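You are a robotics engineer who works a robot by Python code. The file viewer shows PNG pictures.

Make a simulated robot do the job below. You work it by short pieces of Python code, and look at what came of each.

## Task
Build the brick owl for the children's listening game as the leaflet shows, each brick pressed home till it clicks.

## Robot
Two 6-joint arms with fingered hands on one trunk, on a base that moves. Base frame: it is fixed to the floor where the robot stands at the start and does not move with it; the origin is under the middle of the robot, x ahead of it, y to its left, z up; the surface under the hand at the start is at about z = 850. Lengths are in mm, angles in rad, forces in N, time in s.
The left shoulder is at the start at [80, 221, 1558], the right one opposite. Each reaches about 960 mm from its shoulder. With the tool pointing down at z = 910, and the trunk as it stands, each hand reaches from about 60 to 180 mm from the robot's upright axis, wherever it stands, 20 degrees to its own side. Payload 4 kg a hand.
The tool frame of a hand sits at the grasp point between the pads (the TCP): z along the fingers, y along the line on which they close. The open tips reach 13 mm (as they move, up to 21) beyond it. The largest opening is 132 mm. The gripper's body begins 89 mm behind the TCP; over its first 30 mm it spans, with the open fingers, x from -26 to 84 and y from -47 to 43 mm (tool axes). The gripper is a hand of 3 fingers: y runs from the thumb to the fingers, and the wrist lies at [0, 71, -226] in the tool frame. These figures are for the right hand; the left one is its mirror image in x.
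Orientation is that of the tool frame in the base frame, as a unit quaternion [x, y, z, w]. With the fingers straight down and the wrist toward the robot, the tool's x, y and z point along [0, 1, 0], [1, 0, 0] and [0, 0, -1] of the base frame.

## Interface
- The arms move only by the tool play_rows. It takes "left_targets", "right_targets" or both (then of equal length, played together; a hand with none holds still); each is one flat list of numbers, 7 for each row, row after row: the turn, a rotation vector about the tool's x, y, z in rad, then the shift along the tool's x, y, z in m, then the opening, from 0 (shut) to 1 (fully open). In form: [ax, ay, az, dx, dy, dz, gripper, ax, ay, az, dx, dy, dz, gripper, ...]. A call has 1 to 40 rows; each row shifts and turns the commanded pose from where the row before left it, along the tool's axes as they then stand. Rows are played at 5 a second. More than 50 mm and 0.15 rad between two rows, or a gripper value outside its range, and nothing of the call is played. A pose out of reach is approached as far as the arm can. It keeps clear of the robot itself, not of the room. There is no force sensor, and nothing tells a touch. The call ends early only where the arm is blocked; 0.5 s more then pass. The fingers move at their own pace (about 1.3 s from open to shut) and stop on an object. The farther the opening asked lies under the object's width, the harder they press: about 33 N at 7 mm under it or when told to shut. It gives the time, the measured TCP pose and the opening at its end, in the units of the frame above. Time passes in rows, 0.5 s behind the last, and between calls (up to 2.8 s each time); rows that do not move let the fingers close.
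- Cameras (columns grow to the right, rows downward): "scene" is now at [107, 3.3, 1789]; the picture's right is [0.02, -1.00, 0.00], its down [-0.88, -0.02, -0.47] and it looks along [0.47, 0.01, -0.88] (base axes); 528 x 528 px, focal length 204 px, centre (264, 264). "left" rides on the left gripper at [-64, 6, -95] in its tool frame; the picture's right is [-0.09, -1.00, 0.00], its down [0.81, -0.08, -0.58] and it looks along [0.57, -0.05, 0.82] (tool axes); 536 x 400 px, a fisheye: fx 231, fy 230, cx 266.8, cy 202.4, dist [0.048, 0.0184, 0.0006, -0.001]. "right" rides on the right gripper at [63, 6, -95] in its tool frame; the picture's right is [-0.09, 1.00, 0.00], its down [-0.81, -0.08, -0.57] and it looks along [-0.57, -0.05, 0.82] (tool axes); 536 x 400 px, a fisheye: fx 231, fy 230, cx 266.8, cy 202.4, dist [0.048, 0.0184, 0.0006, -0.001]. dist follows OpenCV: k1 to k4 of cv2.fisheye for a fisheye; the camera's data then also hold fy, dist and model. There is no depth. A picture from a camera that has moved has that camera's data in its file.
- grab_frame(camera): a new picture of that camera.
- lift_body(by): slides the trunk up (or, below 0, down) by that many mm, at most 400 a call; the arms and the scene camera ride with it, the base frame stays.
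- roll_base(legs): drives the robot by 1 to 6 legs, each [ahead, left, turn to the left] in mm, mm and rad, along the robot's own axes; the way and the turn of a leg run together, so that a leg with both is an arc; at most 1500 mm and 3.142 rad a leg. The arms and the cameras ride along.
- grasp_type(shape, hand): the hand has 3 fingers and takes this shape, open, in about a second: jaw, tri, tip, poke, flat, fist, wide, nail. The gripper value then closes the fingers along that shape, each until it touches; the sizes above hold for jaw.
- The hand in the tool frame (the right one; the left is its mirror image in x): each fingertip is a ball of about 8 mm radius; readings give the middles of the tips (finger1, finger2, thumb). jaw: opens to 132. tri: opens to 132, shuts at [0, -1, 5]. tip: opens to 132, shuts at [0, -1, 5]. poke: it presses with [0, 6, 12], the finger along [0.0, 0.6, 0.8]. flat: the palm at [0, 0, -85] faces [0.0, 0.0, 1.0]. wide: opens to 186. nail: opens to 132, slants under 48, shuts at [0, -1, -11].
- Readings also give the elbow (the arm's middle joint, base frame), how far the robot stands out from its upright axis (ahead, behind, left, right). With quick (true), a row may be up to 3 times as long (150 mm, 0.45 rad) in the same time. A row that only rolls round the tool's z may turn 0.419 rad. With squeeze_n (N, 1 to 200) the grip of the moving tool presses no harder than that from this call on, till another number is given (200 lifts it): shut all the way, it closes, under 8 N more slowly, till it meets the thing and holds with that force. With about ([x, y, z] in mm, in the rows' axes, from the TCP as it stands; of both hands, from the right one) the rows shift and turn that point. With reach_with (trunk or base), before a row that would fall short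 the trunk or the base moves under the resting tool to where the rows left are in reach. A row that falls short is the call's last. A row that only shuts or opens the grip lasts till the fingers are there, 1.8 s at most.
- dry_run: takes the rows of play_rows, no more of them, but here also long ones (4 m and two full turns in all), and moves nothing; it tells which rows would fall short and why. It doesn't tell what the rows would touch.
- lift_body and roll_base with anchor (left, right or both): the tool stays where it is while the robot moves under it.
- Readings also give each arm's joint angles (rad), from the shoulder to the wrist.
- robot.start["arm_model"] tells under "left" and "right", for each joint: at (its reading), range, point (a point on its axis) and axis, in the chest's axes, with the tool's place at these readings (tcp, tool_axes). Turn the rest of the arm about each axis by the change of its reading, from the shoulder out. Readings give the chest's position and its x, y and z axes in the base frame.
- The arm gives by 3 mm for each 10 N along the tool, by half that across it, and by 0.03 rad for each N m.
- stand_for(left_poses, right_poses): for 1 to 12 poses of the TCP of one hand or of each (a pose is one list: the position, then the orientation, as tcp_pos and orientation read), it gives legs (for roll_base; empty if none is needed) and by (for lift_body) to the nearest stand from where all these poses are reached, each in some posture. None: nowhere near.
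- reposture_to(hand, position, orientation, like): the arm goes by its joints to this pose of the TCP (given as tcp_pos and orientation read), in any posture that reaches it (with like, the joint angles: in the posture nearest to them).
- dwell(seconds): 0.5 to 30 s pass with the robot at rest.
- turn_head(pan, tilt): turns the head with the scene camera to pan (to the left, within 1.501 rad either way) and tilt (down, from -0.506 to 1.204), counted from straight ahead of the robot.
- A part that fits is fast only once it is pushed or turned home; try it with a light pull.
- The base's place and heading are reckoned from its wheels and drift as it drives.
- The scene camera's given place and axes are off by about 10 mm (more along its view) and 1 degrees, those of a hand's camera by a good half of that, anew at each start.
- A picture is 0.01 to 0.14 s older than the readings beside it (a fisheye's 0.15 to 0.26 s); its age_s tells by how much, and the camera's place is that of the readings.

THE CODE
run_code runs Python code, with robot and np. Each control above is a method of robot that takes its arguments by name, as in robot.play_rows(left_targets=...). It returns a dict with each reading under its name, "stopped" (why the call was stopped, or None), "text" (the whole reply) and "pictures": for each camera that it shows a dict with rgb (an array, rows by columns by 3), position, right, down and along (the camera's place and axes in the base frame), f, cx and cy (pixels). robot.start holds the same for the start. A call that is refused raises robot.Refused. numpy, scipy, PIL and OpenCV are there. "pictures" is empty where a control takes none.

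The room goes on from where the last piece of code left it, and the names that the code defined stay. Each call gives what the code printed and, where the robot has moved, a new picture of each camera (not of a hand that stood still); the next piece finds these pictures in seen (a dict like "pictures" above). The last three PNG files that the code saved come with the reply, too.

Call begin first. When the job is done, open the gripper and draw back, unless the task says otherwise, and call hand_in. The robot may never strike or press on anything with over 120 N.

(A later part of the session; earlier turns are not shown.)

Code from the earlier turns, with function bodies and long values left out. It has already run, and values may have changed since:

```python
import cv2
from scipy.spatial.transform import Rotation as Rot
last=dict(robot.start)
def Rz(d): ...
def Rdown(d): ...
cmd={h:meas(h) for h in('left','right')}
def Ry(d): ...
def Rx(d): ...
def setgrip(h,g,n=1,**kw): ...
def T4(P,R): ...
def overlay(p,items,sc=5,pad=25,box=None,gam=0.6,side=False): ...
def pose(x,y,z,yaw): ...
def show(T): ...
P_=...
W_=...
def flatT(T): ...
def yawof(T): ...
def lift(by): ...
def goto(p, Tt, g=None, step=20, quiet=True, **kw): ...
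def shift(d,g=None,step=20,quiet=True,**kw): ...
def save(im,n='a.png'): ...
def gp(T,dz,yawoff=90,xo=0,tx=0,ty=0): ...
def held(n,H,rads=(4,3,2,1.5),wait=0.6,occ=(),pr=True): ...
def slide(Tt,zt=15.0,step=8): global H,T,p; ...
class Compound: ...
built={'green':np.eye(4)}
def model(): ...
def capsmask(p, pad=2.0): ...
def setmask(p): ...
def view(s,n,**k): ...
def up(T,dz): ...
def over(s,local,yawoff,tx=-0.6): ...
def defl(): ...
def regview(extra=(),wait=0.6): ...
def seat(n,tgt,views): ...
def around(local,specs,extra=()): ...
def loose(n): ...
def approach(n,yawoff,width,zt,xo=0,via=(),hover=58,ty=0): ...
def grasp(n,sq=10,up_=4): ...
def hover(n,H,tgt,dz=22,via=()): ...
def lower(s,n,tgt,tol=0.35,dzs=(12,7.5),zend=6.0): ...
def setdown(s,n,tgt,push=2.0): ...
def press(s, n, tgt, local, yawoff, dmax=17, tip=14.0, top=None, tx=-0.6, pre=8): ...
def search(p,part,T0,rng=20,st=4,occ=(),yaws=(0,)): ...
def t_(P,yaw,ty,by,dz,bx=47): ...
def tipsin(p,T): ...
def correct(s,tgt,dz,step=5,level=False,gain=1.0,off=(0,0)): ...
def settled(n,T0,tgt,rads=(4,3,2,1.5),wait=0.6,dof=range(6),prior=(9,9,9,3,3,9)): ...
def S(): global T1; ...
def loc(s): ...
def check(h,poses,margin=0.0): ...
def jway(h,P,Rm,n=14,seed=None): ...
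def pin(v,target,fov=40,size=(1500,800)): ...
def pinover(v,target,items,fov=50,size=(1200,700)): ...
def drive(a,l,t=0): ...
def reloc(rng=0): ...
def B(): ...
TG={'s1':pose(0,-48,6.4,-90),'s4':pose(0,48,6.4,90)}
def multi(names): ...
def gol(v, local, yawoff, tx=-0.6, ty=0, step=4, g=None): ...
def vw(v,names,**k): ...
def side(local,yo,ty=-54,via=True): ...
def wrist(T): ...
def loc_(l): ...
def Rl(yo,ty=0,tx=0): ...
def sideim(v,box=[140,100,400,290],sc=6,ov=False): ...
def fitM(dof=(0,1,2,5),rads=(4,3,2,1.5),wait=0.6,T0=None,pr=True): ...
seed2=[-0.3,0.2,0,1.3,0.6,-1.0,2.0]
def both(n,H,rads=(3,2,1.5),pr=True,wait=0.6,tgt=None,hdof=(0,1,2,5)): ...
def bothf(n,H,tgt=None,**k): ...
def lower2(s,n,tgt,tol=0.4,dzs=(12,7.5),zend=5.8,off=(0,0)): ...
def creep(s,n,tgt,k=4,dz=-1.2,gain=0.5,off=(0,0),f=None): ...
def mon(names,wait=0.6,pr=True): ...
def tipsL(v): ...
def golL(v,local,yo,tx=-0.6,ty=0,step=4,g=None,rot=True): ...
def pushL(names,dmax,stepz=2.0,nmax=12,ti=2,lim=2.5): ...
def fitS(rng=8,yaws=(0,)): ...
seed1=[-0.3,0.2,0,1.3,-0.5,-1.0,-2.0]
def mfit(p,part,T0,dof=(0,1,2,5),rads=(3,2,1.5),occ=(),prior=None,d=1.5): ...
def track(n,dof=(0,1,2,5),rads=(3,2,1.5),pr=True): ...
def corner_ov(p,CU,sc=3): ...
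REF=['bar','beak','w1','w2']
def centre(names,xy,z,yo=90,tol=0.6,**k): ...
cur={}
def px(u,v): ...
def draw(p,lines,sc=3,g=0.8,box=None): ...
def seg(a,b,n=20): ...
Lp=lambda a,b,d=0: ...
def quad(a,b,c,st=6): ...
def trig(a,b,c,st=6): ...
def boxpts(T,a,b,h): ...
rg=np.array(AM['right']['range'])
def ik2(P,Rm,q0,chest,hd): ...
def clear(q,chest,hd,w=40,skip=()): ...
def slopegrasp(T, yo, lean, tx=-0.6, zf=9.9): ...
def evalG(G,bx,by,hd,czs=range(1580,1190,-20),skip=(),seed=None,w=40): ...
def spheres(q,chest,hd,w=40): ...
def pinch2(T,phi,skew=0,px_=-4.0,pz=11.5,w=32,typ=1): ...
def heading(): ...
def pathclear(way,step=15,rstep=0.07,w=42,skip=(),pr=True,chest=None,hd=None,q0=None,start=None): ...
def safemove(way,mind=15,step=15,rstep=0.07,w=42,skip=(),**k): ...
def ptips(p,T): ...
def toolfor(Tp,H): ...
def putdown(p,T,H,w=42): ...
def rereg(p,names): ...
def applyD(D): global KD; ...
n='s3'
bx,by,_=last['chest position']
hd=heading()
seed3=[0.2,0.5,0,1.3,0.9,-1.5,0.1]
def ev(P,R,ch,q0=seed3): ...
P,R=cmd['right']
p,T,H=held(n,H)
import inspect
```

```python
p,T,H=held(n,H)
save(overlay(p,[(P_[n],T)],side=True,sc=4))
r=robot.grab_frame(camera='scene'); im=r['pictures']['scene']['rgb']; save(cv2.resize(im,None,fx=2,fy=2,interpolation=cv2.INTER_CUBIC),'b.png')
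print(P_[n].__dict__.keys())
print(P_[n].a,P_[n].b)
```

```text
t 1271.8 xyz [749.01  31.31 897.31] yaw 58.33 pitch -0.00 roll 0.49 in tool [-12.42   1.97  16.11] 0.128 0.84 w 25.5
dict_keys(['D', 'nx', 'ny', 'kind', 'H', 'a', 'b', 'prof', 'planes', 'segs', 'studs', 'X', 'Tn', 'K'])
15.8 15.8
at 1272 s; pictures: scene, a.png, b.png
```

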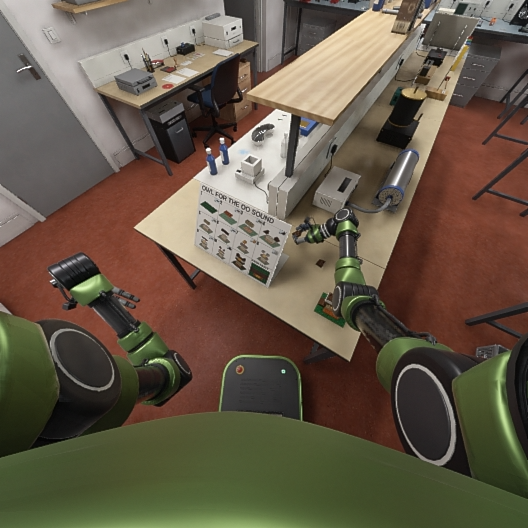

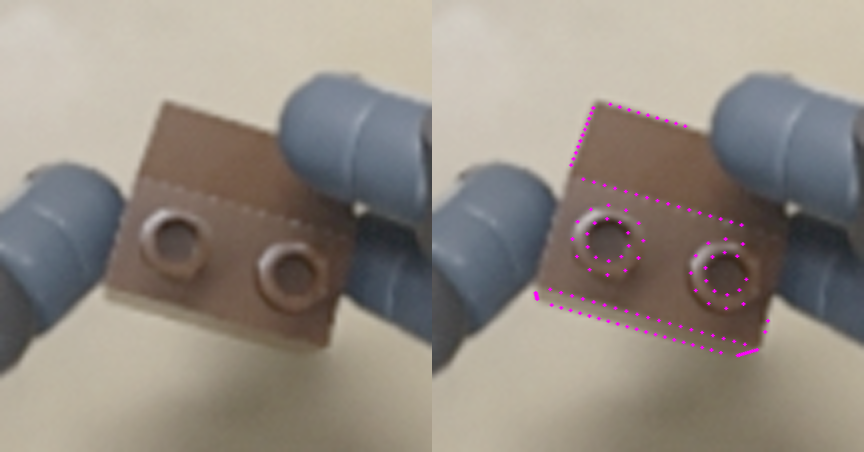

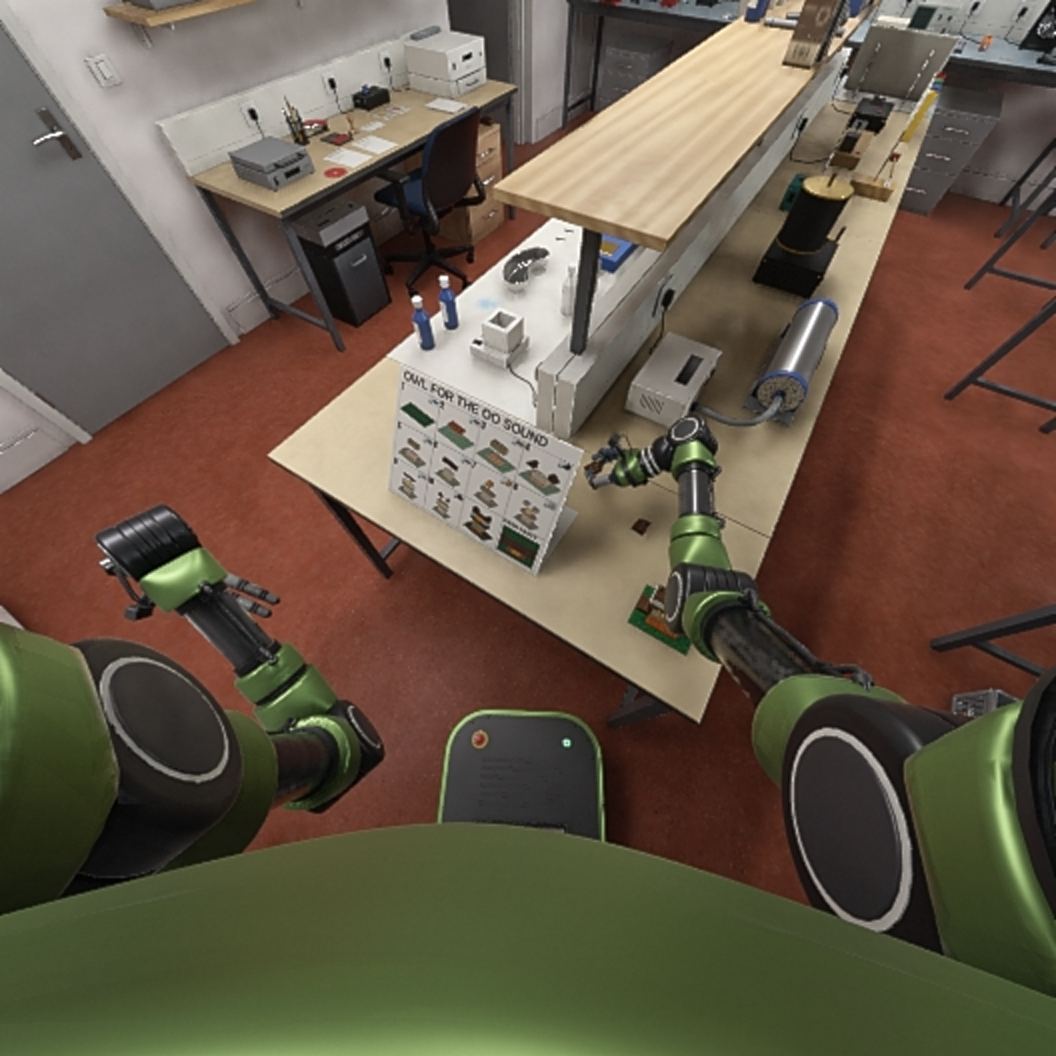

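```python
q=np.array(last['right_joint angles']); ch=np.array(last['chest position'],float); hd=heading()
for dz in (0,40,80,127): print(dz,clear(q,ch+[0,0,dz],hd,30)[:4])
for cz in (1433,1480,1520,1560):
    ch2=ch.copy(); ch2[2]=cz; P0,R0=cmd['right']; st=(P0+[0,0,cz-ch[2]],R0)
    print(cz)
    pathclear([toolfor(pose(720,-10,900,20),H),toolfor(pose(720,-10,849.4,20),H)],chest=ch2,start=st)
G=gp(pose(720,-10,849.4,20),18.7,-90,-0.9,-0.6,-12); print(evalG(G,bx,by,hd))
```

```text
0 [(66, 'owl', 'elbow'), (85, 'spare', 'fingers'), (94, 's2', 'hand'), (102, 'board', 'cam')]
40 [(84, 'board', 'cam'), (106, 'owl', 'elbow'), (108, 'ribs', 'thumb'), (109, 'spare', 'thumb')]
80 [(78, 'board', 'cam'), (110, 'duct', 'fingers'), (114, 'ribs', 'thumb'), (139, 'spare', 'thumb')]
127 [(65, 'board', 'thumb'), (110, 'duct', 'fingers'), (122, 'ribs', 'thumb'), (144, 'shelf', 'wrist')]
1433
ik 0.0 q4min 1.06 q6 -1.74..-1.24 q7 0.24..0.80 [((16, 'fore', [714.0, -8.0, 869.0]), 'owl'), ((37, 'fingers', [714.0, -8.0, 869.0]), 's2'), ((63, 'hand', [714.0, -8.0, 919.0]), 'board'), ((88, 'fingers', [739.0, 26.0, 916.0]), 'spare')]
1480
ik 0.0 q4min 1.05 q6 -1.73..-1.14 q7 0.22..0.69 [((32, 'fore', [714.0, -8.0, 869.0]), 'owl'), ((37, 'fingers', [714.0, -8.0, 869.0]), 's2'), ((63, 'hand', [714.0, -8.0, 919.0]), 'board'), ((91, 'thumb', [714.0, -8.0, 869.0]), 'ribs')]
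1520
ik 0.0 q4min 1.03 q6 -1.72..-1.06 q7 0.21..0.60 [((37, 'fingers', [714.0, -8.0, 869.0]), 's2'), ((45, 'fore', [714.0, -8.0, 869.0]), 'owl'), ((63, 'hand', [714.0, -8.0, 919.0]), 'board'), ((91, 'thumb', [714.0, -8.0, 869.0]), 'ribs')]
1560
ik 0.0 q4min 0.85 q6 -1.71..-0.97 q7 0.20..0.48 [((37, 'fingers', [714.0, -8.0, 869.0]), 's2'), ((58, 'fore', [714.0, -8.0, 869.0]), 'owl'), ((61, 'cam', [728.0, 11.0, 981.0]), 'board'), ((91, 'thumb', [714.0, -8.0, 869.0]), 'ribs')]
([(30, 'board', 'hand'), (44, 's2', 'fingers'), (74, 'ribs', 'thumb'), (90, 'spare', 'thumb')], 1580, array([-0.11,  0.34,  0.  ,  0.79,  0.65, -0.54,  1.21]))
at 1272 s; pictures: none, as the robot has not moved
```

```python
for spot in [(720,-10,20),(730,-20,20),(735,-25,25),(740,-20,15),(740,-30,30)]:
    Tp=pose(spot[0],spot[1],849.4,spot[2]); G=gp(Tp,18.7,-90,-0.9,-0.6,-12)
    print(spot)
    for cz in (1580,1500,1420):
        print('   ',evalG(G,bx,by,hd,czs=[cz]))
    P_t,R_t=toolfor(Tp,H); print('   set', evalG(T4(P_t,R_t),bx,by,hd,czs=[1560]))
```

```text
(720, -10, 20)
    ([(30, 'board', 'hand'), (44, 's2', 'fingers'), (74, 'ribs', 'thumb'), (90, 'spare', 'thumb')], 1580, array([-0.11,  0.34,  0.  ,  0.79,  0.65, -0.54,  1.21]))
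    ([(30, 'board', 'hand'), (44, 's2', 'fingers'), (74, 'ribs', 'thumb'), (76, 'owl', 'fore')], 1500, array([-0.11,  0.23,  0.  ,  1.21,  0.45, -0.8 ,  1.47]))
    ([(30, 'board', 'hand'), (43, 'owl', 'fore'), (44, 's2', 'fingers'), (74, 'ribs', 'thumb')], 1420, array([-0.11,  0.2 ,  0.  ,  1.48,  0.37, -1.03,  1.59]))
   set ([(37, 's2', 'fingers'), (58, 'owl', 'fore'), (82, 'board', 'hand'), (91, 'ribs', 'thumb')], 1560, array([ 0.08,  0.3 ,  0.  ,  0.83,  1.02, -0.97,  0.28]))
(730, -20, 20)
    ([(38, 's2', 'fingers'), (42, 'board', 'wrist'), (86, 'ribs', 'hand'), (93, 'spare', 'thumb')], 1580, array([-0.08,  0.36,  0.  ,  0.76,  0.68, -0.55,  1.16]))
    ([(38, 's2', 'fingers'), (42, 'board', 'wrist'), (74, 'owl', 'fore'), (86, 'ribs', 'hand')], 1500, array([-0.08,  0.24,  0.  ,  1.19,  0.47, -0.81,  1.43]))
    ([(38, 'owl', 'fore'), (38, 's2', 'fingers'), (42, 'board', 'wrist'), (86, 'ribs', 'hand')], 1420, array([-0.08,  0.21,  0.  ,  1.47,  0.39, -1.04,  1.56]))
   set ([(33, 's2', 'fingers'), (62, 'owl', 'fore'), (95, 'board', 'hand'), (103, 'ribs', 'thumb')], 1560, array([ 0.11,  0.32,  0.  ,  0.79,  1.02, -0.98,  0.25]))
(735, -25, 25)
    ([(35, 's2', 'fingers'), (56, 'board', 'hand'), (96, 'ribs', 'thumb'), (97, 'spare', 'thumb')], 1580, array([-0.04,  0.37,  0.  ,  0.75,  0.76, -0.62,  1.  ]))
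    ([(35, 's2', 'fingers'), (56, 'board', 'hand'), (71, 'owl', 'fore'), (96, 'ribs', 'thumb')], 1500, array([-0.04,  0.25,  0.  ,  1.18,  0.55, -0.87,  1.28]))
    ([(33, 'owl', 'fore'), (35, 's2', 'fingers'), (56, 'board', 'hand'), (96, 'ribs', 'thumb')], 1420, array([-0.04,  0.22,  0.  ,  1.46,  0.47, -1.09,  1.42]))
   set ([(34, 's2', 'fingers'), (71, 'owl', 'fore'), (109, 'board', 'hand'), (114, 'ribs', 'thumb')], 1560, array([ 0.15,  0.38,  0.  ,  0.71,  1.02, -1.06,  0.15]))
(740, -20, 15)
    ([(32, 'board', 'wrist'), (41, 's2', 'fingers'), (83, 'ribs', 'hand'), (84, 'spare', 'thumb')], 1580, array([-0.09,  0.41,  0.  ,  0.68,  0.63, -0.47,  1.27]))
    ([(32, 'board', 'wrist'), (41, 's2', 'fingers'), (79, 'owl', 'fore'), (83, 'ribs', 'hand')], 1500, array([-0.09,  0.27,  0.  ,  1.14,  0.4 , -0.76,  1.55]))
    ([(32, 'board', 'wrist'), (41, 'owl', 'fore'), (41, 's2', 'fingers'), (83, 'ribs', 'hand')], 1420, array([-0.09,  0.24,  0.  ,  1.42,  0.33, -0.99,  1.67]))
   set ([(36, 's2', 'fingers'), (63, 'owl', 'fore'), (93, 'board', 'hand'), (100, 'ribs', 'thumb')], 1560, array([ 0.08,  0.33,  0.  ,  0.78,  1.03, -0.89,  0.31]))
(740, -30, 30)
    ([(35, 's2', 'fingers'), (70, 'board', 'hand'), (101, 'owl', 'fore'), (103, 'spare', 'thumb')], 1580, array([ 0.  ,  0.39,  0.  ,  0.72,  0.82, -0.7 ,  0.86]))
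    ([(35, 's2', 'fingers'), (69, 'owl', 'fore'), (70, 'board', 'hand'), (103, 'spare', 'thumb')], 1500, array([ 0.  ,  0.26,  0.  ,  1.17,  0.62, -0.94,  1.14]))
    ([(30, 'owl', 'fore'), (35, 's2', 'fingers'), (70, 'board', 'hand'), (103, 'spare', 'thumb')], 1420, array([ 0.  ,  0.23,  0.  ,  1.44,  0.54, -1.15,  1.3 ]))
   set ([(34, 's2', 'hand'), (85, 'owl', 'fore'), (122, 'spare', 'thumb'), (123, 'board', 'hand')], 1560, array([ 0.18,  0.45,  0.  ,  0.58,  1.01, -1.13,  0.04]))
at 1272 s; pictures: none, as the robot has not moved
```

```python
lift(120)
Ts=pose(738,-25,849.4,27)
safemove([toolfor(up(Ts,110),H),toolfor(up(Ts,14),H)],mind=20)
p,T,H=held(n,H)
print(ptips(p,T))
save(overlay(p,[(P_[n],T)],side=True,sc=4))
```

```text
chest [38.7, -102.3, 1552.6]
ik 0.0 q4min 0.82 q6 -1.73..-1.14 q7 0.21..0.50 [((47, 'fingers', [732.0, -23.0, 883.0]), 's2'), ((69, 'thumb', [741.0, 23.0, 1028.0]), 'board'), ((79, 'fore', [732.0, -23.0, 883.0]), 'owl'), ((114, 'fingers', [741.0, 23.0, 1028.0]), 'duct')]
right t 1277.7 pos [734.2 -20.9 883.3] err [2.5  2.53 0.52] rot err(deg) [ 0.2  -0.39  0.32] w 25.5
t 1278.3 xyz [740.05 -22.88 865.44] yaw 27.84 pitch -0.19 roll -0.75 in tool [-11.79   2.35  15.15] 0.191 0.72 w 25.5
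[[11.1, -7.7, 27.3], [-0.2, -21.0, 9.9], [-7.2, 22.9, 12.0]]
at 1278 s; pictures: scene, right, left, a.png
```

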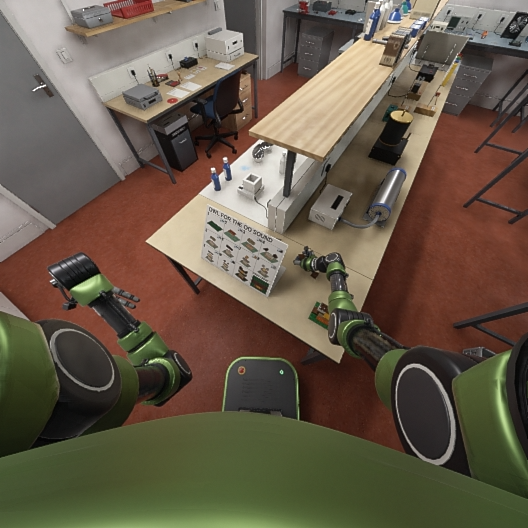

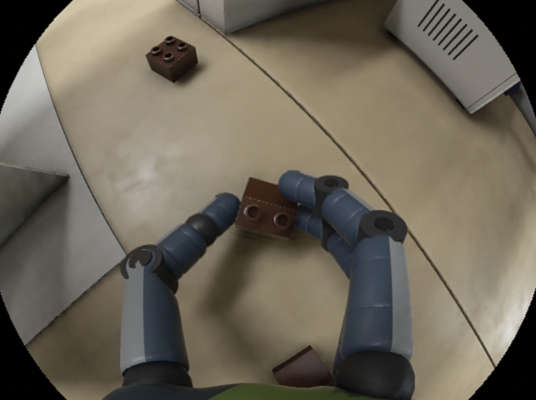

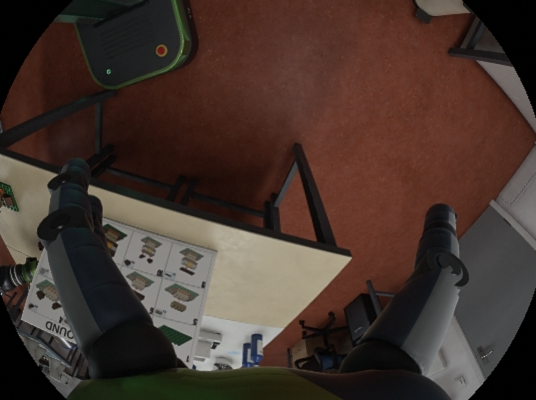

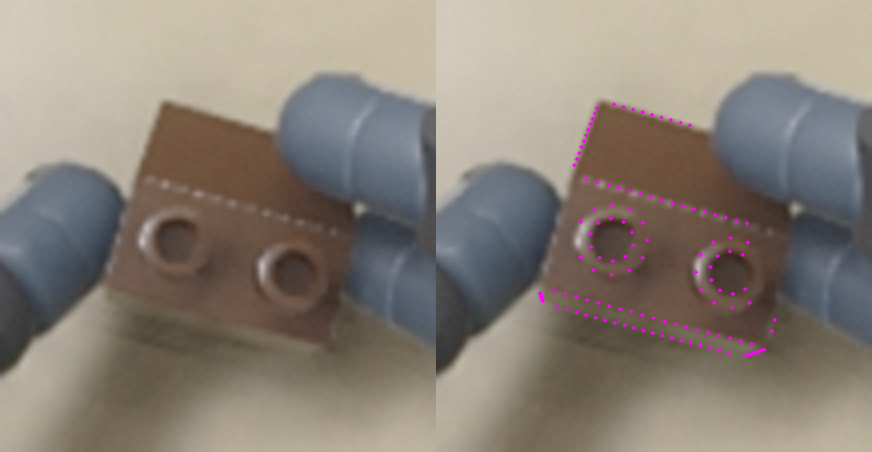

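```python
Tt=flatT(T); Tt[2,3]=853
goto(p,Tt@np.linalg.inv(H),step=2); p,T,H=held(n,H); print(defl())
shift([0,0,850.3-T[2,3]],step=1); p,T,H=held(n,H); print(defl())
```

```text
t 1280.6 xyz [738.97 -24.75 853.59] yaw 26.89 pitch 0.91 roll 0.54 in tool [-11.59   2.09  14.61] 0.222 0.72 w 25.5
0.4879287808432764
t 1282.3 xyz [739.72 -24.57 851.95] yaw 27.08 pitch 1.08 roll -1.13 in tool [-11.15   2.45  13.92] 0.201 0.76 w 25.5
1.6769895498092637
at 1282 s; pictures: scene, right
```

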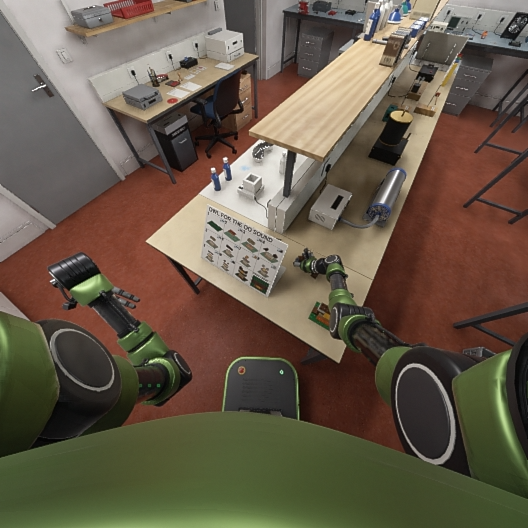

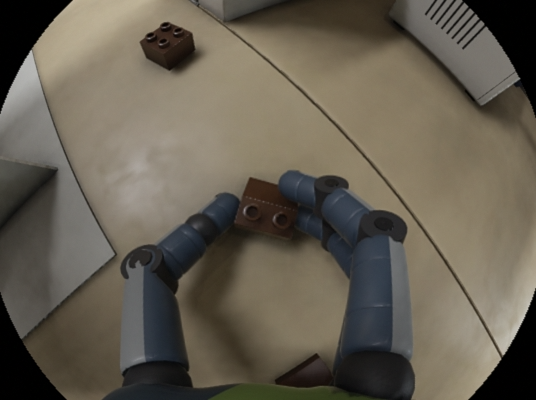

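```python
setgrip('right',38/132,n=3,squeeze_n=200); W_[n]=flatT(T); W_[n][2,3]=849.4
p,T=track(n,rads=(4,3,2,1.5)); print(ptips(p,T))
shift([0,0,10],step=3); p,T=track(n,rads=(4,3,2,1.5))
shift([0,0,50],step=10); p,T=track(n,rads=(4,3,2,1.5))
save(overlay(p,[(P_[n],T)],side=True,sc=4))
```

```text
s3 cmd z 867.1 xyz [739.69 -24.51 850.6 ] yaw 28.68 pitch 0.00 roll 0.00 in tool [-11.77   2.07  15.44] 0.208 0.77 163 w 38.9 d 1.2
[[14.1, -16.7, 27.7], [-0.6, -23.9, 11.4], [-10.3, 31.4, 10.4]]
s3 cmd z 877.1 xyz [739.84 -24.62 849.88] yaw 28.46 pitch 0.00 roll 0.00 in tool [-19.31   1.17  22.83] 0.187 0.7 171 w 38.6 d 1.5
s3 cmd z 927.1 xyz [740.22 -23.34 847.93] yaw 29.09 pitch 0.00 roll 0.00 in tool [-56.23  -9.01  57.67] 0.247 0.65 178 w 38.6 d 1.6
at 1288 s; pictures: scene, right, a.png
```

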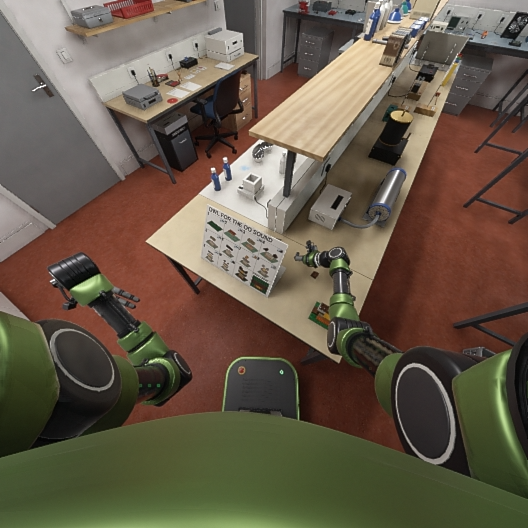

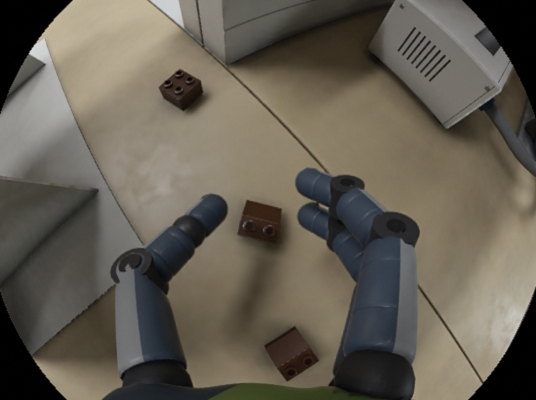

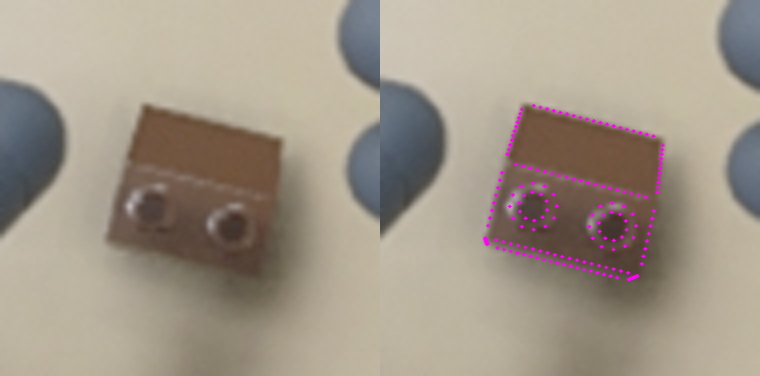

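```python
W_[n][:3,3]=[739.9,-24.5,849.4]
TG['s3']=pose(0,32,96,-90); TG['s2']=pose(0,-32,96,90)
def opts(name,Tp,gps,czs,skip=()):
    for a in gps:
        G=gp(Tp,18.7,*a)
        for sd in (seed1,seed2,seed3):
            for cz in czs:
                ch=np.array([bx,by,cz],float); q,e=ik2(G[:3,3],G[:3,:3],sd,ch,hd)
                if e<0.5: print(name,a[0],cz,q,clear(q,ch,hd,skip=skip)[:2])
gps=[(-90,-0.9,-0.6,-12),(90,0.8,-0.6,12)]
opts('grasp s3',W_['s3'],gps,(1555,))
opts('place s3',W_['green']@TG['s3'],gps,(1580,1480),skip=('owl',))
opts('grasp s2',W_['s2'],gps,(1555,),skip=('s2',))
opts('place s2',W_['green']@TG['s2'],gps,(1580,1480),skip=('owl','s2'))
print(rg)
```

```text
grasp s3 -90 1555 [-0.01  0.34  0.    0.88 -2.42  0.76 -2.14] [(38, 's2', 'fingers'), (65, 'board', 'hand')]
grasp s3 -90 1555 [-0.01  0.34  0.    0.88  0.72 -0.76  1.01] [(38, 's2', 'fingers'), (65, 'board', 'hand')]
grasp s3 -90 1555 [-0.01  0.34  0.    0.88  0.72 -0.76  1.01] [(38, 's2', 'fingers'), (65, 'board', 'hand')]
place s3 -90 1580 [-0.22  0.    0.    1.54 -0.74 -1.62 -2.46] [(88, 'board', 'wrist'), (153, 's2', 'thumb')]
place s3 -90 1480 [-0.22  0.    0.    1.83 -0.78 -1.83 -2.66] [(88, 'board', 'wrist'), (153, 's2', 'thumb')]
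place s3 -90 1580 [-0.22  0.    0.    1.54  2.4   1.62  0.68] [(88, 'board', 'wrist'), (153, 's2', 'thumb')]
place s3 -90 1480 [-0.22  0.    0.    1.83  2.37  1.83  0.48] [(88, 'board', 'wrist'), (153, 's2', 'thumb')]
grasp s2 -90 1555 [ 0.33  0.27  0.    0.99 -2.44  1.53 -2.98] [(55, 'owl', 'hand'), (150, 'board', 'cam')]
grasp s2 -90 1555 [ 0.33  0.27  0.    0.99  0.71 -1.53  0.16] [(55, 'owl', 'hand'), (150, 'board', 'cam')]
grasp s2 -90 1555 [ 0.33  0.27  0.    0.99  0.71 -1.53  0.16] [(55, 'owl', 'hand'), (150, 'board', 'cam')]
place s2 90 1580 [-0.21  0.05  0.    1.28 -1.   -1.67 -2.59] [(65, 'board', 'wrist'), (148, 'ribs', 'wrist')]
place s2 90 1480 [-0.21 -0.    0.    1.64 -1.04 -1.83 -2.86] [(65, 'board', 'wrist'), (148, 'ribs', 'wrist')]
place s2 90 1580 [-0.21  0.05  0.    1.28  2.15  1.67  0.55] [(65, 'board', 'wrist'), (148, 'ribs', 'wrist')]
place s2 90 1480 [-0.21 -0.    0.    1.64  2.1   1.83  0.28] [(65, 'board', 'wrist'), (148, 'ribs', 'wrist')]
[[-1.87  1.87]
 [-1.15  2.16]
 [ 0.    0.  ]
 [ 0.03  2.57]
 [-2.86  2.86]
 [-2.01  2.01]
 [-3.    3.  ]]
at 1288 s; pictures: none, as the robot has not moved
```

```python
G=gp(W_[n],18.7,-90,-0.9,-0.6,-12)
setgrip('right',46/132,n=2)
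safemove([(G[:3,3]+[0,0,55],G[:3,:3]),(G[:3,3]+[0,0,32],G[:3,:3])],mind=20,w=46)
p,T=track(n,rads=(5,3,2,1.5))
save(overlay(p,[(P_[n],T)],side=True,sc=4))
```

```text
ik 0.0 q4min 1.07 q6 -1.21..-0.86 q7 0.45..1.18 [((46, 'hand', [739.0, -25.0, 922.0]), 'board'), ((56, 'fingers', [739.0, -25.0, 899.0]), 's2'), ((100, 'thumb', [739.0, -25.0, 899.0]), 'spare'), ((102, 'thumb', [739.0, -25.0, 899.0]), 'ribs')]
right t 1291.9 pos [739.7 -23.3 900.7] err [0.36 1.48 1.25] rot err(deg) [ 0.23 -0.16  0.16] w 46.2
s3 cmd z 899.5 xyz [738.84 -23.75 849.31] yaw 28.70 pitch 0.00 roll 0.00 in tool [-30.37  -9.5   40.65] 0.21 0.8 139 w 46.2 d 1.0
at 1292 s; pictures: scene, right, a.png
```

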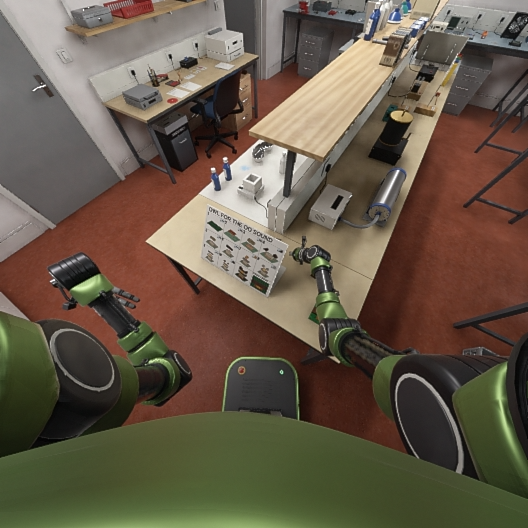

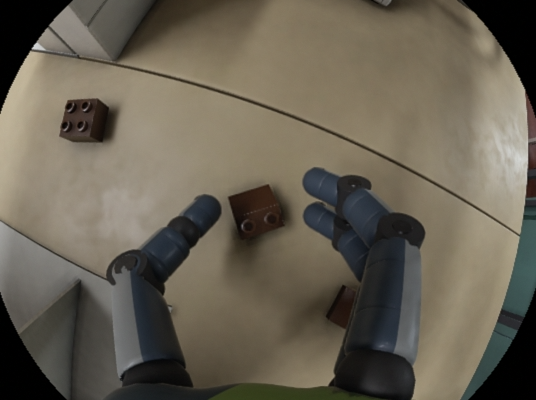

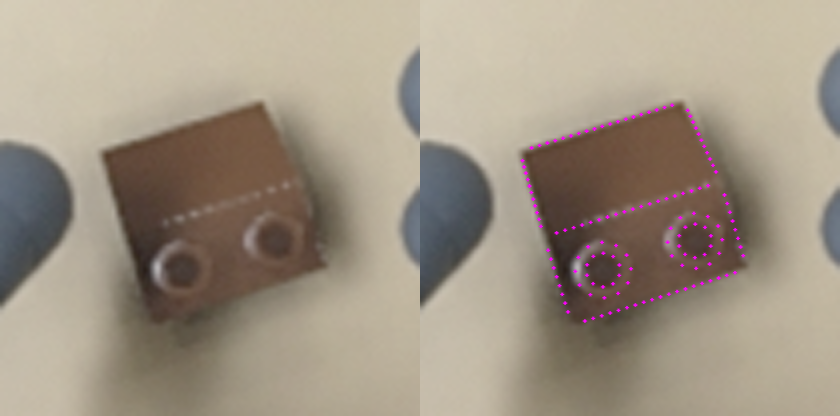

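```python
print(G.round(3)); print(p['tool'].round(3)); print(cmd['right']); print(last['right_orientation'] if 'right_orientation' in last else last.keys())
print(Rdown(-61.3).round(3),Ry(-12).round(3),Rx(-0.6).round(3))
print(show(W_[n]),yawof(W_[n]))
```

```text
[[  0.76   0.27   0.6  739.34]
 [  0.32  -0.95   0.01 -24.78]
 [  0.57   0.18  -0.8  867.45]
 [  0.     0.     0.     1.  ]]
[[  0.76   0.27   0.6  740.06]
 [  0.32  -0.95   0.02 -23.6 ]
 [  0.57   0.18  -0.8  900.92]
 [  0.     0.     0.     1.  ]]
(array([739.34, -24.78, 899.45]), array([[ 0.76,  0.27,  0.6 ],
       [ 0.32, -0.95,  0.01],
       [ 0.57,  0.18, -0.8 ]]))
[0.936, 0.158, 0.312, 0.044]
[[ 0.62  0.27  0.74]
 [ 0.31 -0.95  0.08]
 [ 0.72  0.18 -0.67]] [[ 0.98 -0.   -0.21]
 [ 0.    1.   -0.  ]
 [ 0.21  0.    0.98]] [[ 1.   -0.    0.  ]
 [ 0.    1.    0.01]
 [-0.   -0.01  1.  ]]
xyz [738.84 -23.75 849.31] yaw 28.70 pitch 0.00 roll 0.00 28.701039648928543
at 1292 s; pictures: none, as the robot has not moved
```

```python
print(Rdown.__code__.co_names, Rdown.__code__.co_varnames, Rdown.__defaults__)
import types
used={}
for k,v in list(globals().items()):
    if isinstance(v,types.FunctionType):
        for nm in v.__code__.co_names:
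            if nm in globals() and not isinstance(globals()[nm],(types.FunctionType,types.ModuleType,type)): used.setdefault(nm,[]).append(k)
print({k:v[:4] for k,v in used.items()})
```

```text
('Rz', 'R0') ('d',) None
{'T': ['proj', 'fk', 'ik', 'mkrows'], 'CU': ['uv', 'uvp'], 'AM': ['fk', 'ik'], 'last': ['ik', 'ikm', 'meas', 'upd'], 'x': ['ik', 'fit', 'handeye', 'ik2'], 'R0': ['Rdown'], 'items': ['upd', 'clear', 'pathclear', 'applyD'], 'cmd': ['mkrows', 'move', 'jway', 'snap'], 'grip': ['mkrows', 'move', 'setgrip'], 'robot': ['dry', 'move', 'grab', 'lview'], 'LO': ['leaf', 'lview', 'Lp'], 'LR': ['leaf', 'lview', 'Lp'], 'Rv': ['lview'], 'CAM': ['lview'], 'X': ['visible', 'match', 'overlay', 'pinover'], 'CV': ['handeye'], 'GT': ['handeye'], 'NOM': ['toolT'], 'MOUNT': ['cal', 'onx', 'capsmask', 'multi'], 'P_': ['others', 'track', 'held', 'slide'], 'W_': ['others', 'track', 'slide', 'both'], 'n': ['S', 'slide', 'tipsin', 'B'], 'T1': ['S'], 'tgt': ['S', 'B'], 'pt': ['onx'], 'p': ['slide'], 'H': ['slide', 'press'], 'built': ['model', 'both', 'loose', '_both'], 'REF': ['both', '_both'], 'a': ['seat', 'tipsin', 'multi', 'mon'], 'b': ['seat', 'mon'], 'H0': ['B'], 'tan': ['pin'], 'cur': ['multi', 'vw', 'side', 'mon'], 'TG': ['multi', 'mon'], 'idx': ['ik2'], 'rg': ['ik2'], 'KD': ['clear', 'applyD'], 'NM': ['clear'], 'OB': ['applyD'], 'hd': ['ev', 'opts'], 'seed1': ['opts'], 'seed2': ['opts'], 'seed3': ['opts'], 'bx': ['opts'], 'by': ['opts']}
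at 1292 s; pictures: none, as the robot has not moved
```

```python
_RD=np.array([[0,1,0],[1,0,0],[0,0,-1.]])
R0=_RD.copy()
def Rdown(d): return Rz(d)@_RD
print(Rdown(0),Rdown(90))
opts('grasp s3',W_['s3'],gps,(1555,1480,1420))
opts('place s3',W_['green']@TG['s3'],gps,(1580,1480),skip=('owl',))
opts('grasp s2',W_['s2'],gps,(1555,1480),skip=('s2',))
opts('place s2',W_['green']@TG['s2'],gps,(1580,1480),skip=('owl','s2'))
```

```text
[[ 0.  1.  0.]
 [ 1.  0.  0.]
 [ 0.  0. -1.]] [[-1.  0.  0.]
 [ 0.  1.  0.]
 [ 0.  0. -1.]]
place s3 -90 1580 [ 0.2  -0.41  0.    1.98 -0.07 -0.87 -2.72] [(164, 's2', 'thumb'), (217, 'board', 'fingers')]
place s3 -90 1480 [ 0.2  -0.39  0.    2.27 -0.06 -1.16 -2.74] [(164, 's2', 'thumb'), (217, 'board', 'fingers')]
place s3 -90 1580 [ 0.2  -0.41  0.    1.98 -0.07 -0.87 -2.72] [(164, 's2', 'thumb'), (217, 'board', 'fingers')]
place s3 -90 1480 [ 0.2  -0.39  0.    2.27 -0.06 -1.16 -2.74] [(164, 's2', 'thumb'), (217, 'board', 'fingers')]
grasp s2 -90 1480 [ 0.07  0.69  0.    0.61  0.24 -1.98  0.69] [(100, 'owl', 'thumb'), (114, 'board', 'fore')]
grasp s2 -90 1480 [ 0.07  0.69  0.    0.61  0.24 -1.98  0.69] [(100, 'owl', 'thumb'), (114, 'board', 'fore')]
grasp s2 90 1555 [-0.09  0.34  0.    0.97 -0.71 -1.   -2.17] [(26, 'board', 'wrist'), (92, 'owl', 'fingers')]
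grasp s2 90 1480 [-0.09  0.28  0.    1.28 -0.63 -1.2  -2.34] [(26, 'board', 'wrist'), (83, 'owl', 'elbow')]
grasp s2 90 1555 [-0.09  0.34  0.    0.97  2.43  1.    0.98] [(26, 'board', 'wrist'), (92, 'owl', 'fingers')]
grasp s2 90 1480 [-0.09  0.28  0.    1.28  2.51  1.2   0.8 ] [(26, 'board', 'wrist'), (83, 'owl', 'elbow')]
place s2 90 1580 [ 0.08 -0.38  0.    1.96 -0.49 -1.05 -2.66] [(239, 'board', 'hand'), (329, 'ribs', 'hand')]
place s2 90 1480 [ 0.08 -0.36  0.    2.24 -0.44 -1.32 -2.8 ] [(239, 'board', 'hand'), (329, 'ribs', 'hand')]
at 1292 s; pictures: none, as the robot has not moved
```

```python
G=gp(W_['s3'],18.7,-90,-0.9,-0.6,-12)
for cz in (1480,1440,1400,1380,1360,1340,1320,1300):
    ch=np.array([bx,by,cz],float); q,e=ik2(G[:3,3],G[:3,:3],[0,0.7,0,0.6,0.3,-1.5,1.2],ch,hd); print(cz,q,round(e,1),clear(q,ch,hd)[:3])
print(last['robot x, y, heading'] if 'robot x, y, heading' in last else None, bx,by,hd)
```

```text
1480 [ 0.05  0.88  0.    0.3   0.64 -1.42  1.3 ] 28.9 [(46, 's2', 'fingers'), (106, 'duct', 'cam'), (108, 'board', 'fore')]
1440 [ 0.05  0.93  0.    0.3   0.64 -1.51  1.35] 15.6 [(52, 's2', 'fingers'), (98, 'duct', 'cam'), (102, 'spare', 'thumb')]
1400 [ 0.05  0.98  0.    0.3   0.64 -1.59  1.4 ] 3.7 [(59, 's2', 'fingers'), (92, 'duct', 'cam'), (95, 'spare', 'thumb')]
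1380 [ 0.05  0.96  0.    0.4   0.65 -1.67  1.45] 0.0 [(61, 's2', 'fingers'), (90, 'duct', 'cam'), (93, 'spare', 'thumb')]
1360 [ 0.05  0.91  0.    0.57  0.66 -1.76  1.52] 0.0 [(61, 's2', 'fingers'), (90, 'duct', 'cam'), (93, 'spare', 'thumb')]
1340 [ 0.05  0.88  0.    0.67  0.67 -1.82  1.57] 0.0 [(61, 's2', 'fingers'), (81, 'owl', 'elbow'), (90, 'duct', 'cam')]
1320 [ 0.05  0.87  0.    0.75  0.68 -1.87  1.61] 0.0 [(58, 'owl', 'elbow'), (61, 's2', 'fingers'), (90, 'duct', 'cam')]
1300 [ 0.05  0.87  0.    0.81  0.69 -1.92  1.65] 0.0 [(37, 'owl', 'elbow'), (61, 's2', 'fingers'), (90, 'duct', 'cam')]
[36.0, -104.4, 0.392] 38.6 -102.6 22.459945569128273
at 1292 s; pictures: none, as the robot has not moved
```

```python
from scipy.spatial.transform import Slerp
Pc,Rc=cmd['right']; sl=Slerp([0,1],Rot.from_matrix([Rc,G[:3,:3]]))
Rh=sl(0.65).as_matrix()
ch=np.array(last['chest position'],float); print(ch)
pathclear([(np.r_[G[:2,3],1010],Rh)],w=46)
q1,e=ik2(np.r_[G[:2,3],1010],Rh,last['right_joint angles'],ch,hd); print(q1,e)
for dz in (0,-45,-95): print(clear(q1,ch+[0,0,dz],hd,46)[:3])
ch2=ch+[0,0,-95]
pathclear([(np.r_[G[:2,3],1000],G[:3,:3])],w=46,chest=ch2,q0=q1,start=(np.r_[G[:2,3],915],Rh))
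q2,e=ik2(np.r_[G[:2,3],1000],G[:3,:3],q1,ch2,hd); print(q2,e)
for dz in (0,-45,-90): print(clear(q2,ch2+[0,0,dz],hd,46)[:3])
```

```text
[  39.6 -103.6 1552.7]
ik 0.0 q4min 1.01 q6 -1.60..-0.97 q7 1.19..1.48 [((47, 'hand', [739.0, -25.0, 941.0]), 'board'), ((66, 'fingers', [739.0, -25.0, 913.0]), 's2'), ((80, 'wrist', [738.0, -24.0, 1010.0]), 'shelf'), ((105, 'thumb', [739.0, -25.0, 913.0]), 'ribs')]
[ 0.04  0.6   0.    1.01  0.61 -1.6   1.48] 1.770642462584002e-13
[(70, 'board', 'hand'), (80, 'shelf', 'wrist'), (124, 'duct', 'cam')]
[(71, 'board', 'hand'), (103, 's2', 'fingers'), (109, 'duct', 'cam')]
[(70, 's2', 'fingers'), (85, 'board', 'hand'), (107, 'duct', 'cam')]
ik 0.0 q4min 0.73 q6 -1.86..-1.65 q7 1.50..1.60 [((67, 'wrist', [738.0, -24.0, 1000.0]), 'shelf'), ((78, 'fingers', [738.0, -24.0, 929.0]), 's2'), ((86, 'hand', [738.0, -24.0, 929.0]), 'board'), ((96, 'cam', [738.0, -24.0, 972.0]), 'duct')]
[ 0.05  0.87  0.    0.73  0.68 -1.86  1.6 ] 2.6153857651569245e-13
[(67, 'shelf', 'wrist'), (96, 'duct', 'cam'), (99, 'board', 'hand')]
[(90, 'duct', 'cam'), (97, 's2', 'fingers'), (104, 'board', 'hand')]
[(69, 's2', 'fingers'), (90, 'duct', 'cam'), (105, 'owl', 'elbow')]
at 1292 s; pictures: none, as the robot has not moved
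```

```python
safemove([(np.r_[G[:2,3],1000],Rh)],w=46,mind=30)
lift(-88); print(cmd['right'][0])
safemove([(np.r_[G[:2,3],1000],G[:3,:3])],w=46,mind=30)
lift(-92); print(cmd['right'][0])
safemove([(G[:3,3]+[0,0,32],G[:3,:3])],w=46,mind=30)
p,T=track(n,rads=(5,3,2,1.5))
save(overlay(p,[(P_[n],T)],side=True,sc=4))
```

```text
ik 0.0 q4min 0.97 q6 -1.57..-0.97 q7 1.19..1.46 [((48, 'hand', [739.0, -25.0, 937.0]), 'board'), ((66, 'fingers', [739.0, -25.0, 912.0]), 's2'), ((86, 'wrist', [738.0, -24.0, 1000.0]), 'shelf'), ((105, 'thumb', [739.0, -25.0, 912.0]), 'ribs')]
right t 1294.6 pos [ 738.3  -24.6 1002.5] err [ 0.25 -0.41  2.5 ] rot err(deg) [-0.08 -0.1  -0.14] w 46.2
chest [39.8, -102.0, 1468.0]
[737.4 -23.5 913.9]
ik 0.0 q4min 0.70 q6 -1.84..-1.62 q7 1.49..1.58 [((67, 'wrist', [738.0, -24.0, 1000.0]), 'shelf'), ((78, 'fingers', [738.0, -24.0, 928.0]), 's2'), ((85, 'hand', [738.0, -24.0, 928.0]), 'board'), ((96, 'cam', [738.0, -24.0, 971.0]), 'duct')]
right t 1298.5 pos [ 738.5  -27.3 1000.4] err [ 0.45 -3.11  0.4 ] rot err(deg) [ 0.29 -0.03  0.44] w 46.2
chest [40.3, -103.3, 1371.1]
[739.4 -26.6 909.8]
ik 0.0 q4min 0.69 q6 -1.83..-1.83 q7 1.58..1.58 [((65, 'fingers', [738.0, -24.0, 900.0]), 's2'), ((90, 'cam', [738.0, -24.0, 900.0]), 'duct'), ((103, 'thumb', [738.0, -24.0, 900.0]), 'spare'), ((106, 'fore', [738.0, -24.0, 900.0]), 'board')]
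right t 1301.5 pos [737.5 -23.4 898.7] err [-0.55  0.79 -1.31] rot err(deg) [-0.22 -0.06  0.02] w 46.2
s3 cmd z 900.0 xyz [738.6  -25.08 848.09] yaw 29.33 pitch 0.00 roll 0.00 in tool [ 9.97  0.62 49.29] 0.196 0.89 152 w 46.2 d -1.1
at 1302 s; pictures: scene, right, left, a.png
```

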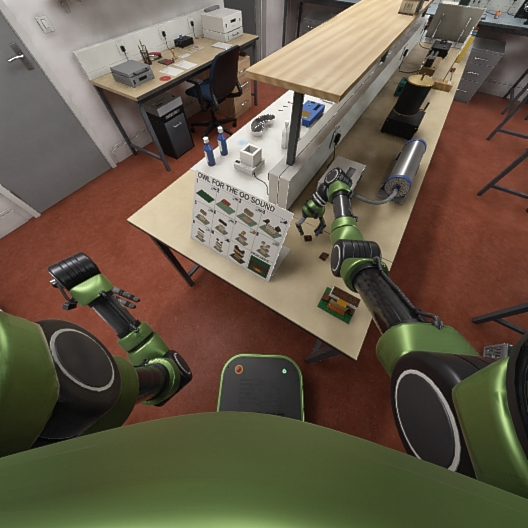

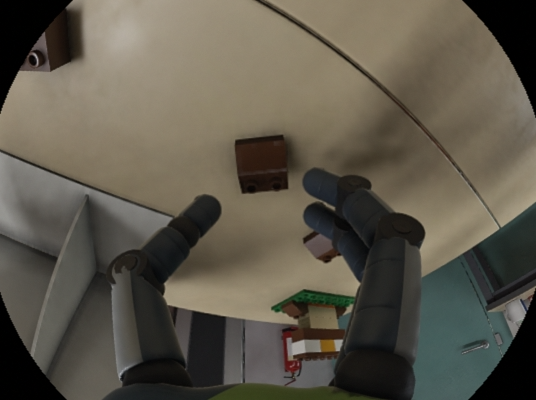

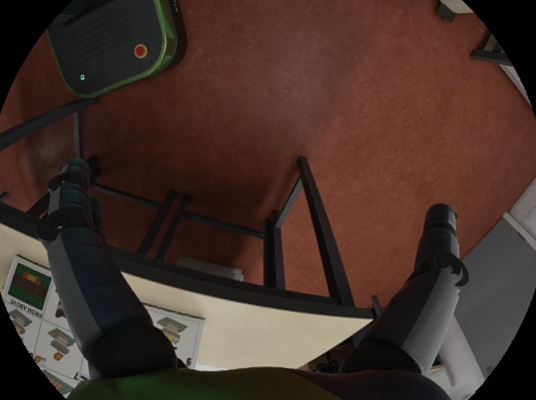

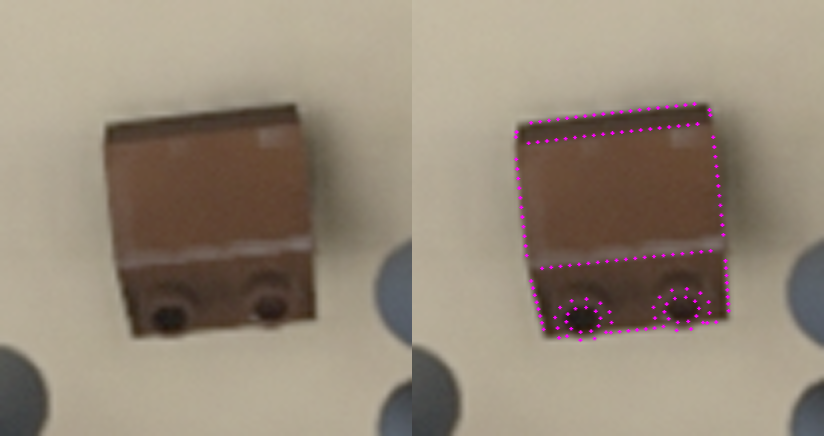

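```python
GP=(18.7,-90,-0.9,-0.6,-12)
goto(p,up(gp(T,*GP),14),step=6); p,T=track(n)
goto(p,up(gp(T,*GP),3),step=4); p,T=track(n)
goto(p,gp(T,*GP),step=2); p,T=track(n); print(ptips(p,T), P_[n].prof)
save(overlay(p,[(P_[n],T)],side=True,sc=4))
```

```text
s3 cmd z 882.4 xyz [738.48 -25.03 848.84] yaw 29.15 pitch 0.00 roll 0.00 in tool [ 6.94  0.14 31.56] 0.203 0.83 150 w 46.2 d -0.6
s3 cmd z 871.8 xyz [738.38 -24.94 848.11] yaw 28.88 pitch 0.00 roll 0.00 in tool [ 5.16 -0.17 20.43] 0.186 0.88 148 w 46.2 d -2.4
s3 cmd z 869.5 xyz [738.73 -24.79 849.03] yaw 28.99 pitch 0.00 roll 0.00 in tool [ 6.17 -0.36 17.79] 0.194 0.86 148 w 46.2 d -2.1
[[8.2, -30.9, 11.8], [-14.8, -31.6, 16.2], [-2.6, 31.0, 15.3]] [(-15.8, 0), (15.8, 0), (15.8, 6.4), (0.0, 19.2), (-15.8, 19.2)]
at 1307 s; pictures: scene, right, a.png
```

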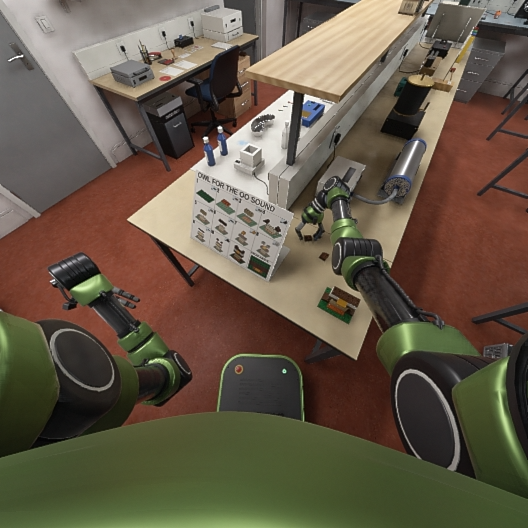

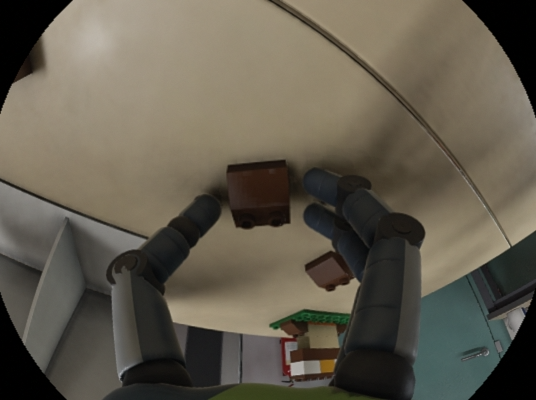

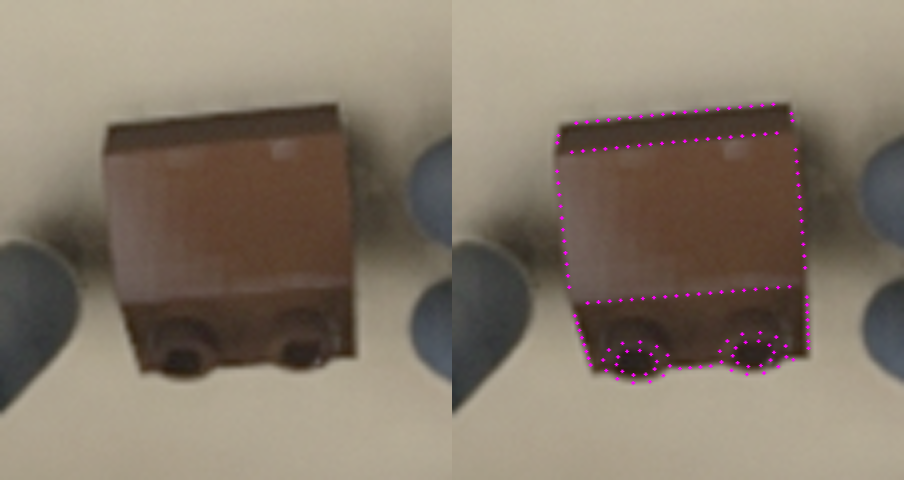

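```python
shift(T[:3,:3]@np.array([0.4,0,-0.4]),step=2)
p,T,H=grasp(n,sq=10); print(ptips(p,T))
save(overlay(p,[(P_[n],T)],side=True,sc=4))
```

```text
s3 cmd z 869.1 xyz [738.65 -25.1  849.02] yaw 29.74 pitch 0.00 roll 0.00 in tool [ 5.89 -0.19 18.05] 0.197 0.92 115 w 27.6 d -1.5
t 1311.1 xyz [737.76 -23.59 852.38] yaw 28.98 pitch -0.03 roll 0.97 in tool [ 5.9  -0.42 18.19] 0.171 0.88 w 27.6
[[8.7, -21.7, 12.3], [-14.9, -20.8, 16.8], [-2.5, 22.1, 14.7]]
at 1311 s; pictures: scene, right, a.png
```

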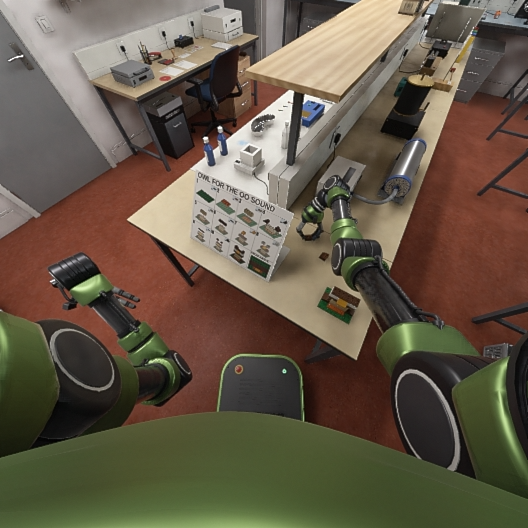

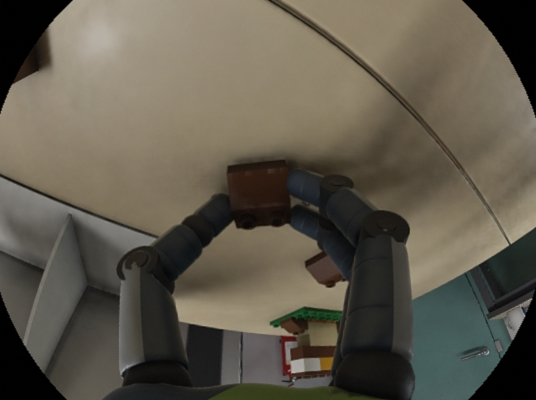

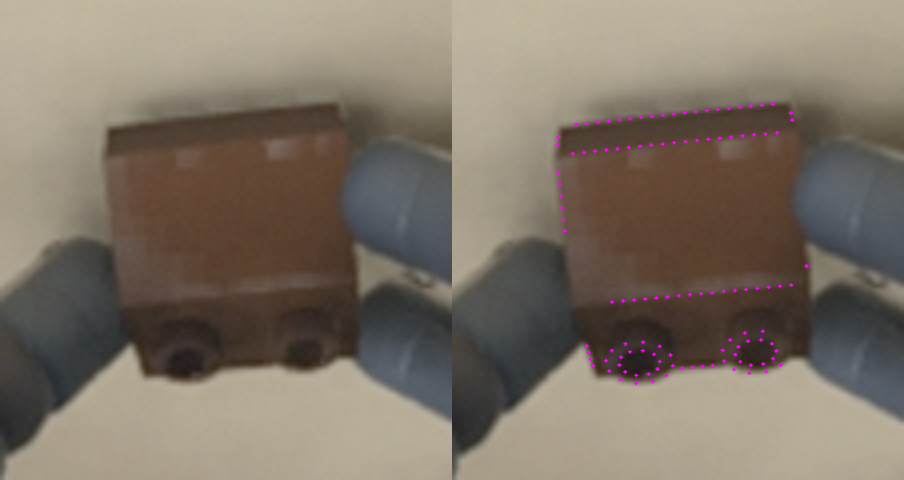

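```python
shift([0,0,18],step=6)
q=np.array(last['right_joint angles']); ch=np.array(last['chest position'],float); Pc,Rc=cmd['right']
for dz in (0,50,100): print(clear(q,ch+[0,0,dz],hd,30)[:3])
ch2=ch+[0,0,100]; Rm_=Rdown(-50)@Ry(-12)
pathclear([([650,-80,975],Rm_)],w=30,chest=ch2,q0=q,start=(Pc+[0,0,100],Rc))
q2,e=ik2([650,-80,975],Rm_,q,ch2,hd); print(q2,e)
for dz in (0,50,105): print(clear(q2,ch2+[0,0,dz],hd,30)[:3])
```

```text
[(61, 's2', 'fingers'), (94, 'duct', 'cam'), (101, 'owl', 'elbow')]
[(86, 's2', 'fingers'), (94, 'duct', 'cam'), (105, 'board', 'hand')]
[(75, 'shelf', 'wrist'), (96, 'board', 'hand'), (98, 'duct', 'cam')]
ik 29.0 q4min 0.78 q6 -2.01..-1.87 q7 1.55..1.56 [((57, 'hand', [650.0, -80.0, 975.0]), 'board'), ((73, 'fingers', [650.0, -80.0, 975.0]), 's2'), ((81, 'wrist', [725.0, -34.0, 989.0]), 'shelf'), ((104, 'cam', [725.0, -34.0, 989.0]), 'duct')]
[ 0.07  0.5   0.    1.24  0.67 -2.01  1.55] 29.03718067611143
[(57, 'board', 'hand'), (73, 's2', 'fingers'), (117, 'owl', 'elbow')]
[(50, 'board', 'thumb'), (112, 'shelf', 'wrist'), (122, 's2', 'fingers')]
[(43, 'board', 'thumb'), (92, 'shelf', 'wrist'), (143, 'ribs', 'thumb')]
at 1312 s; pictures: scene, right
```

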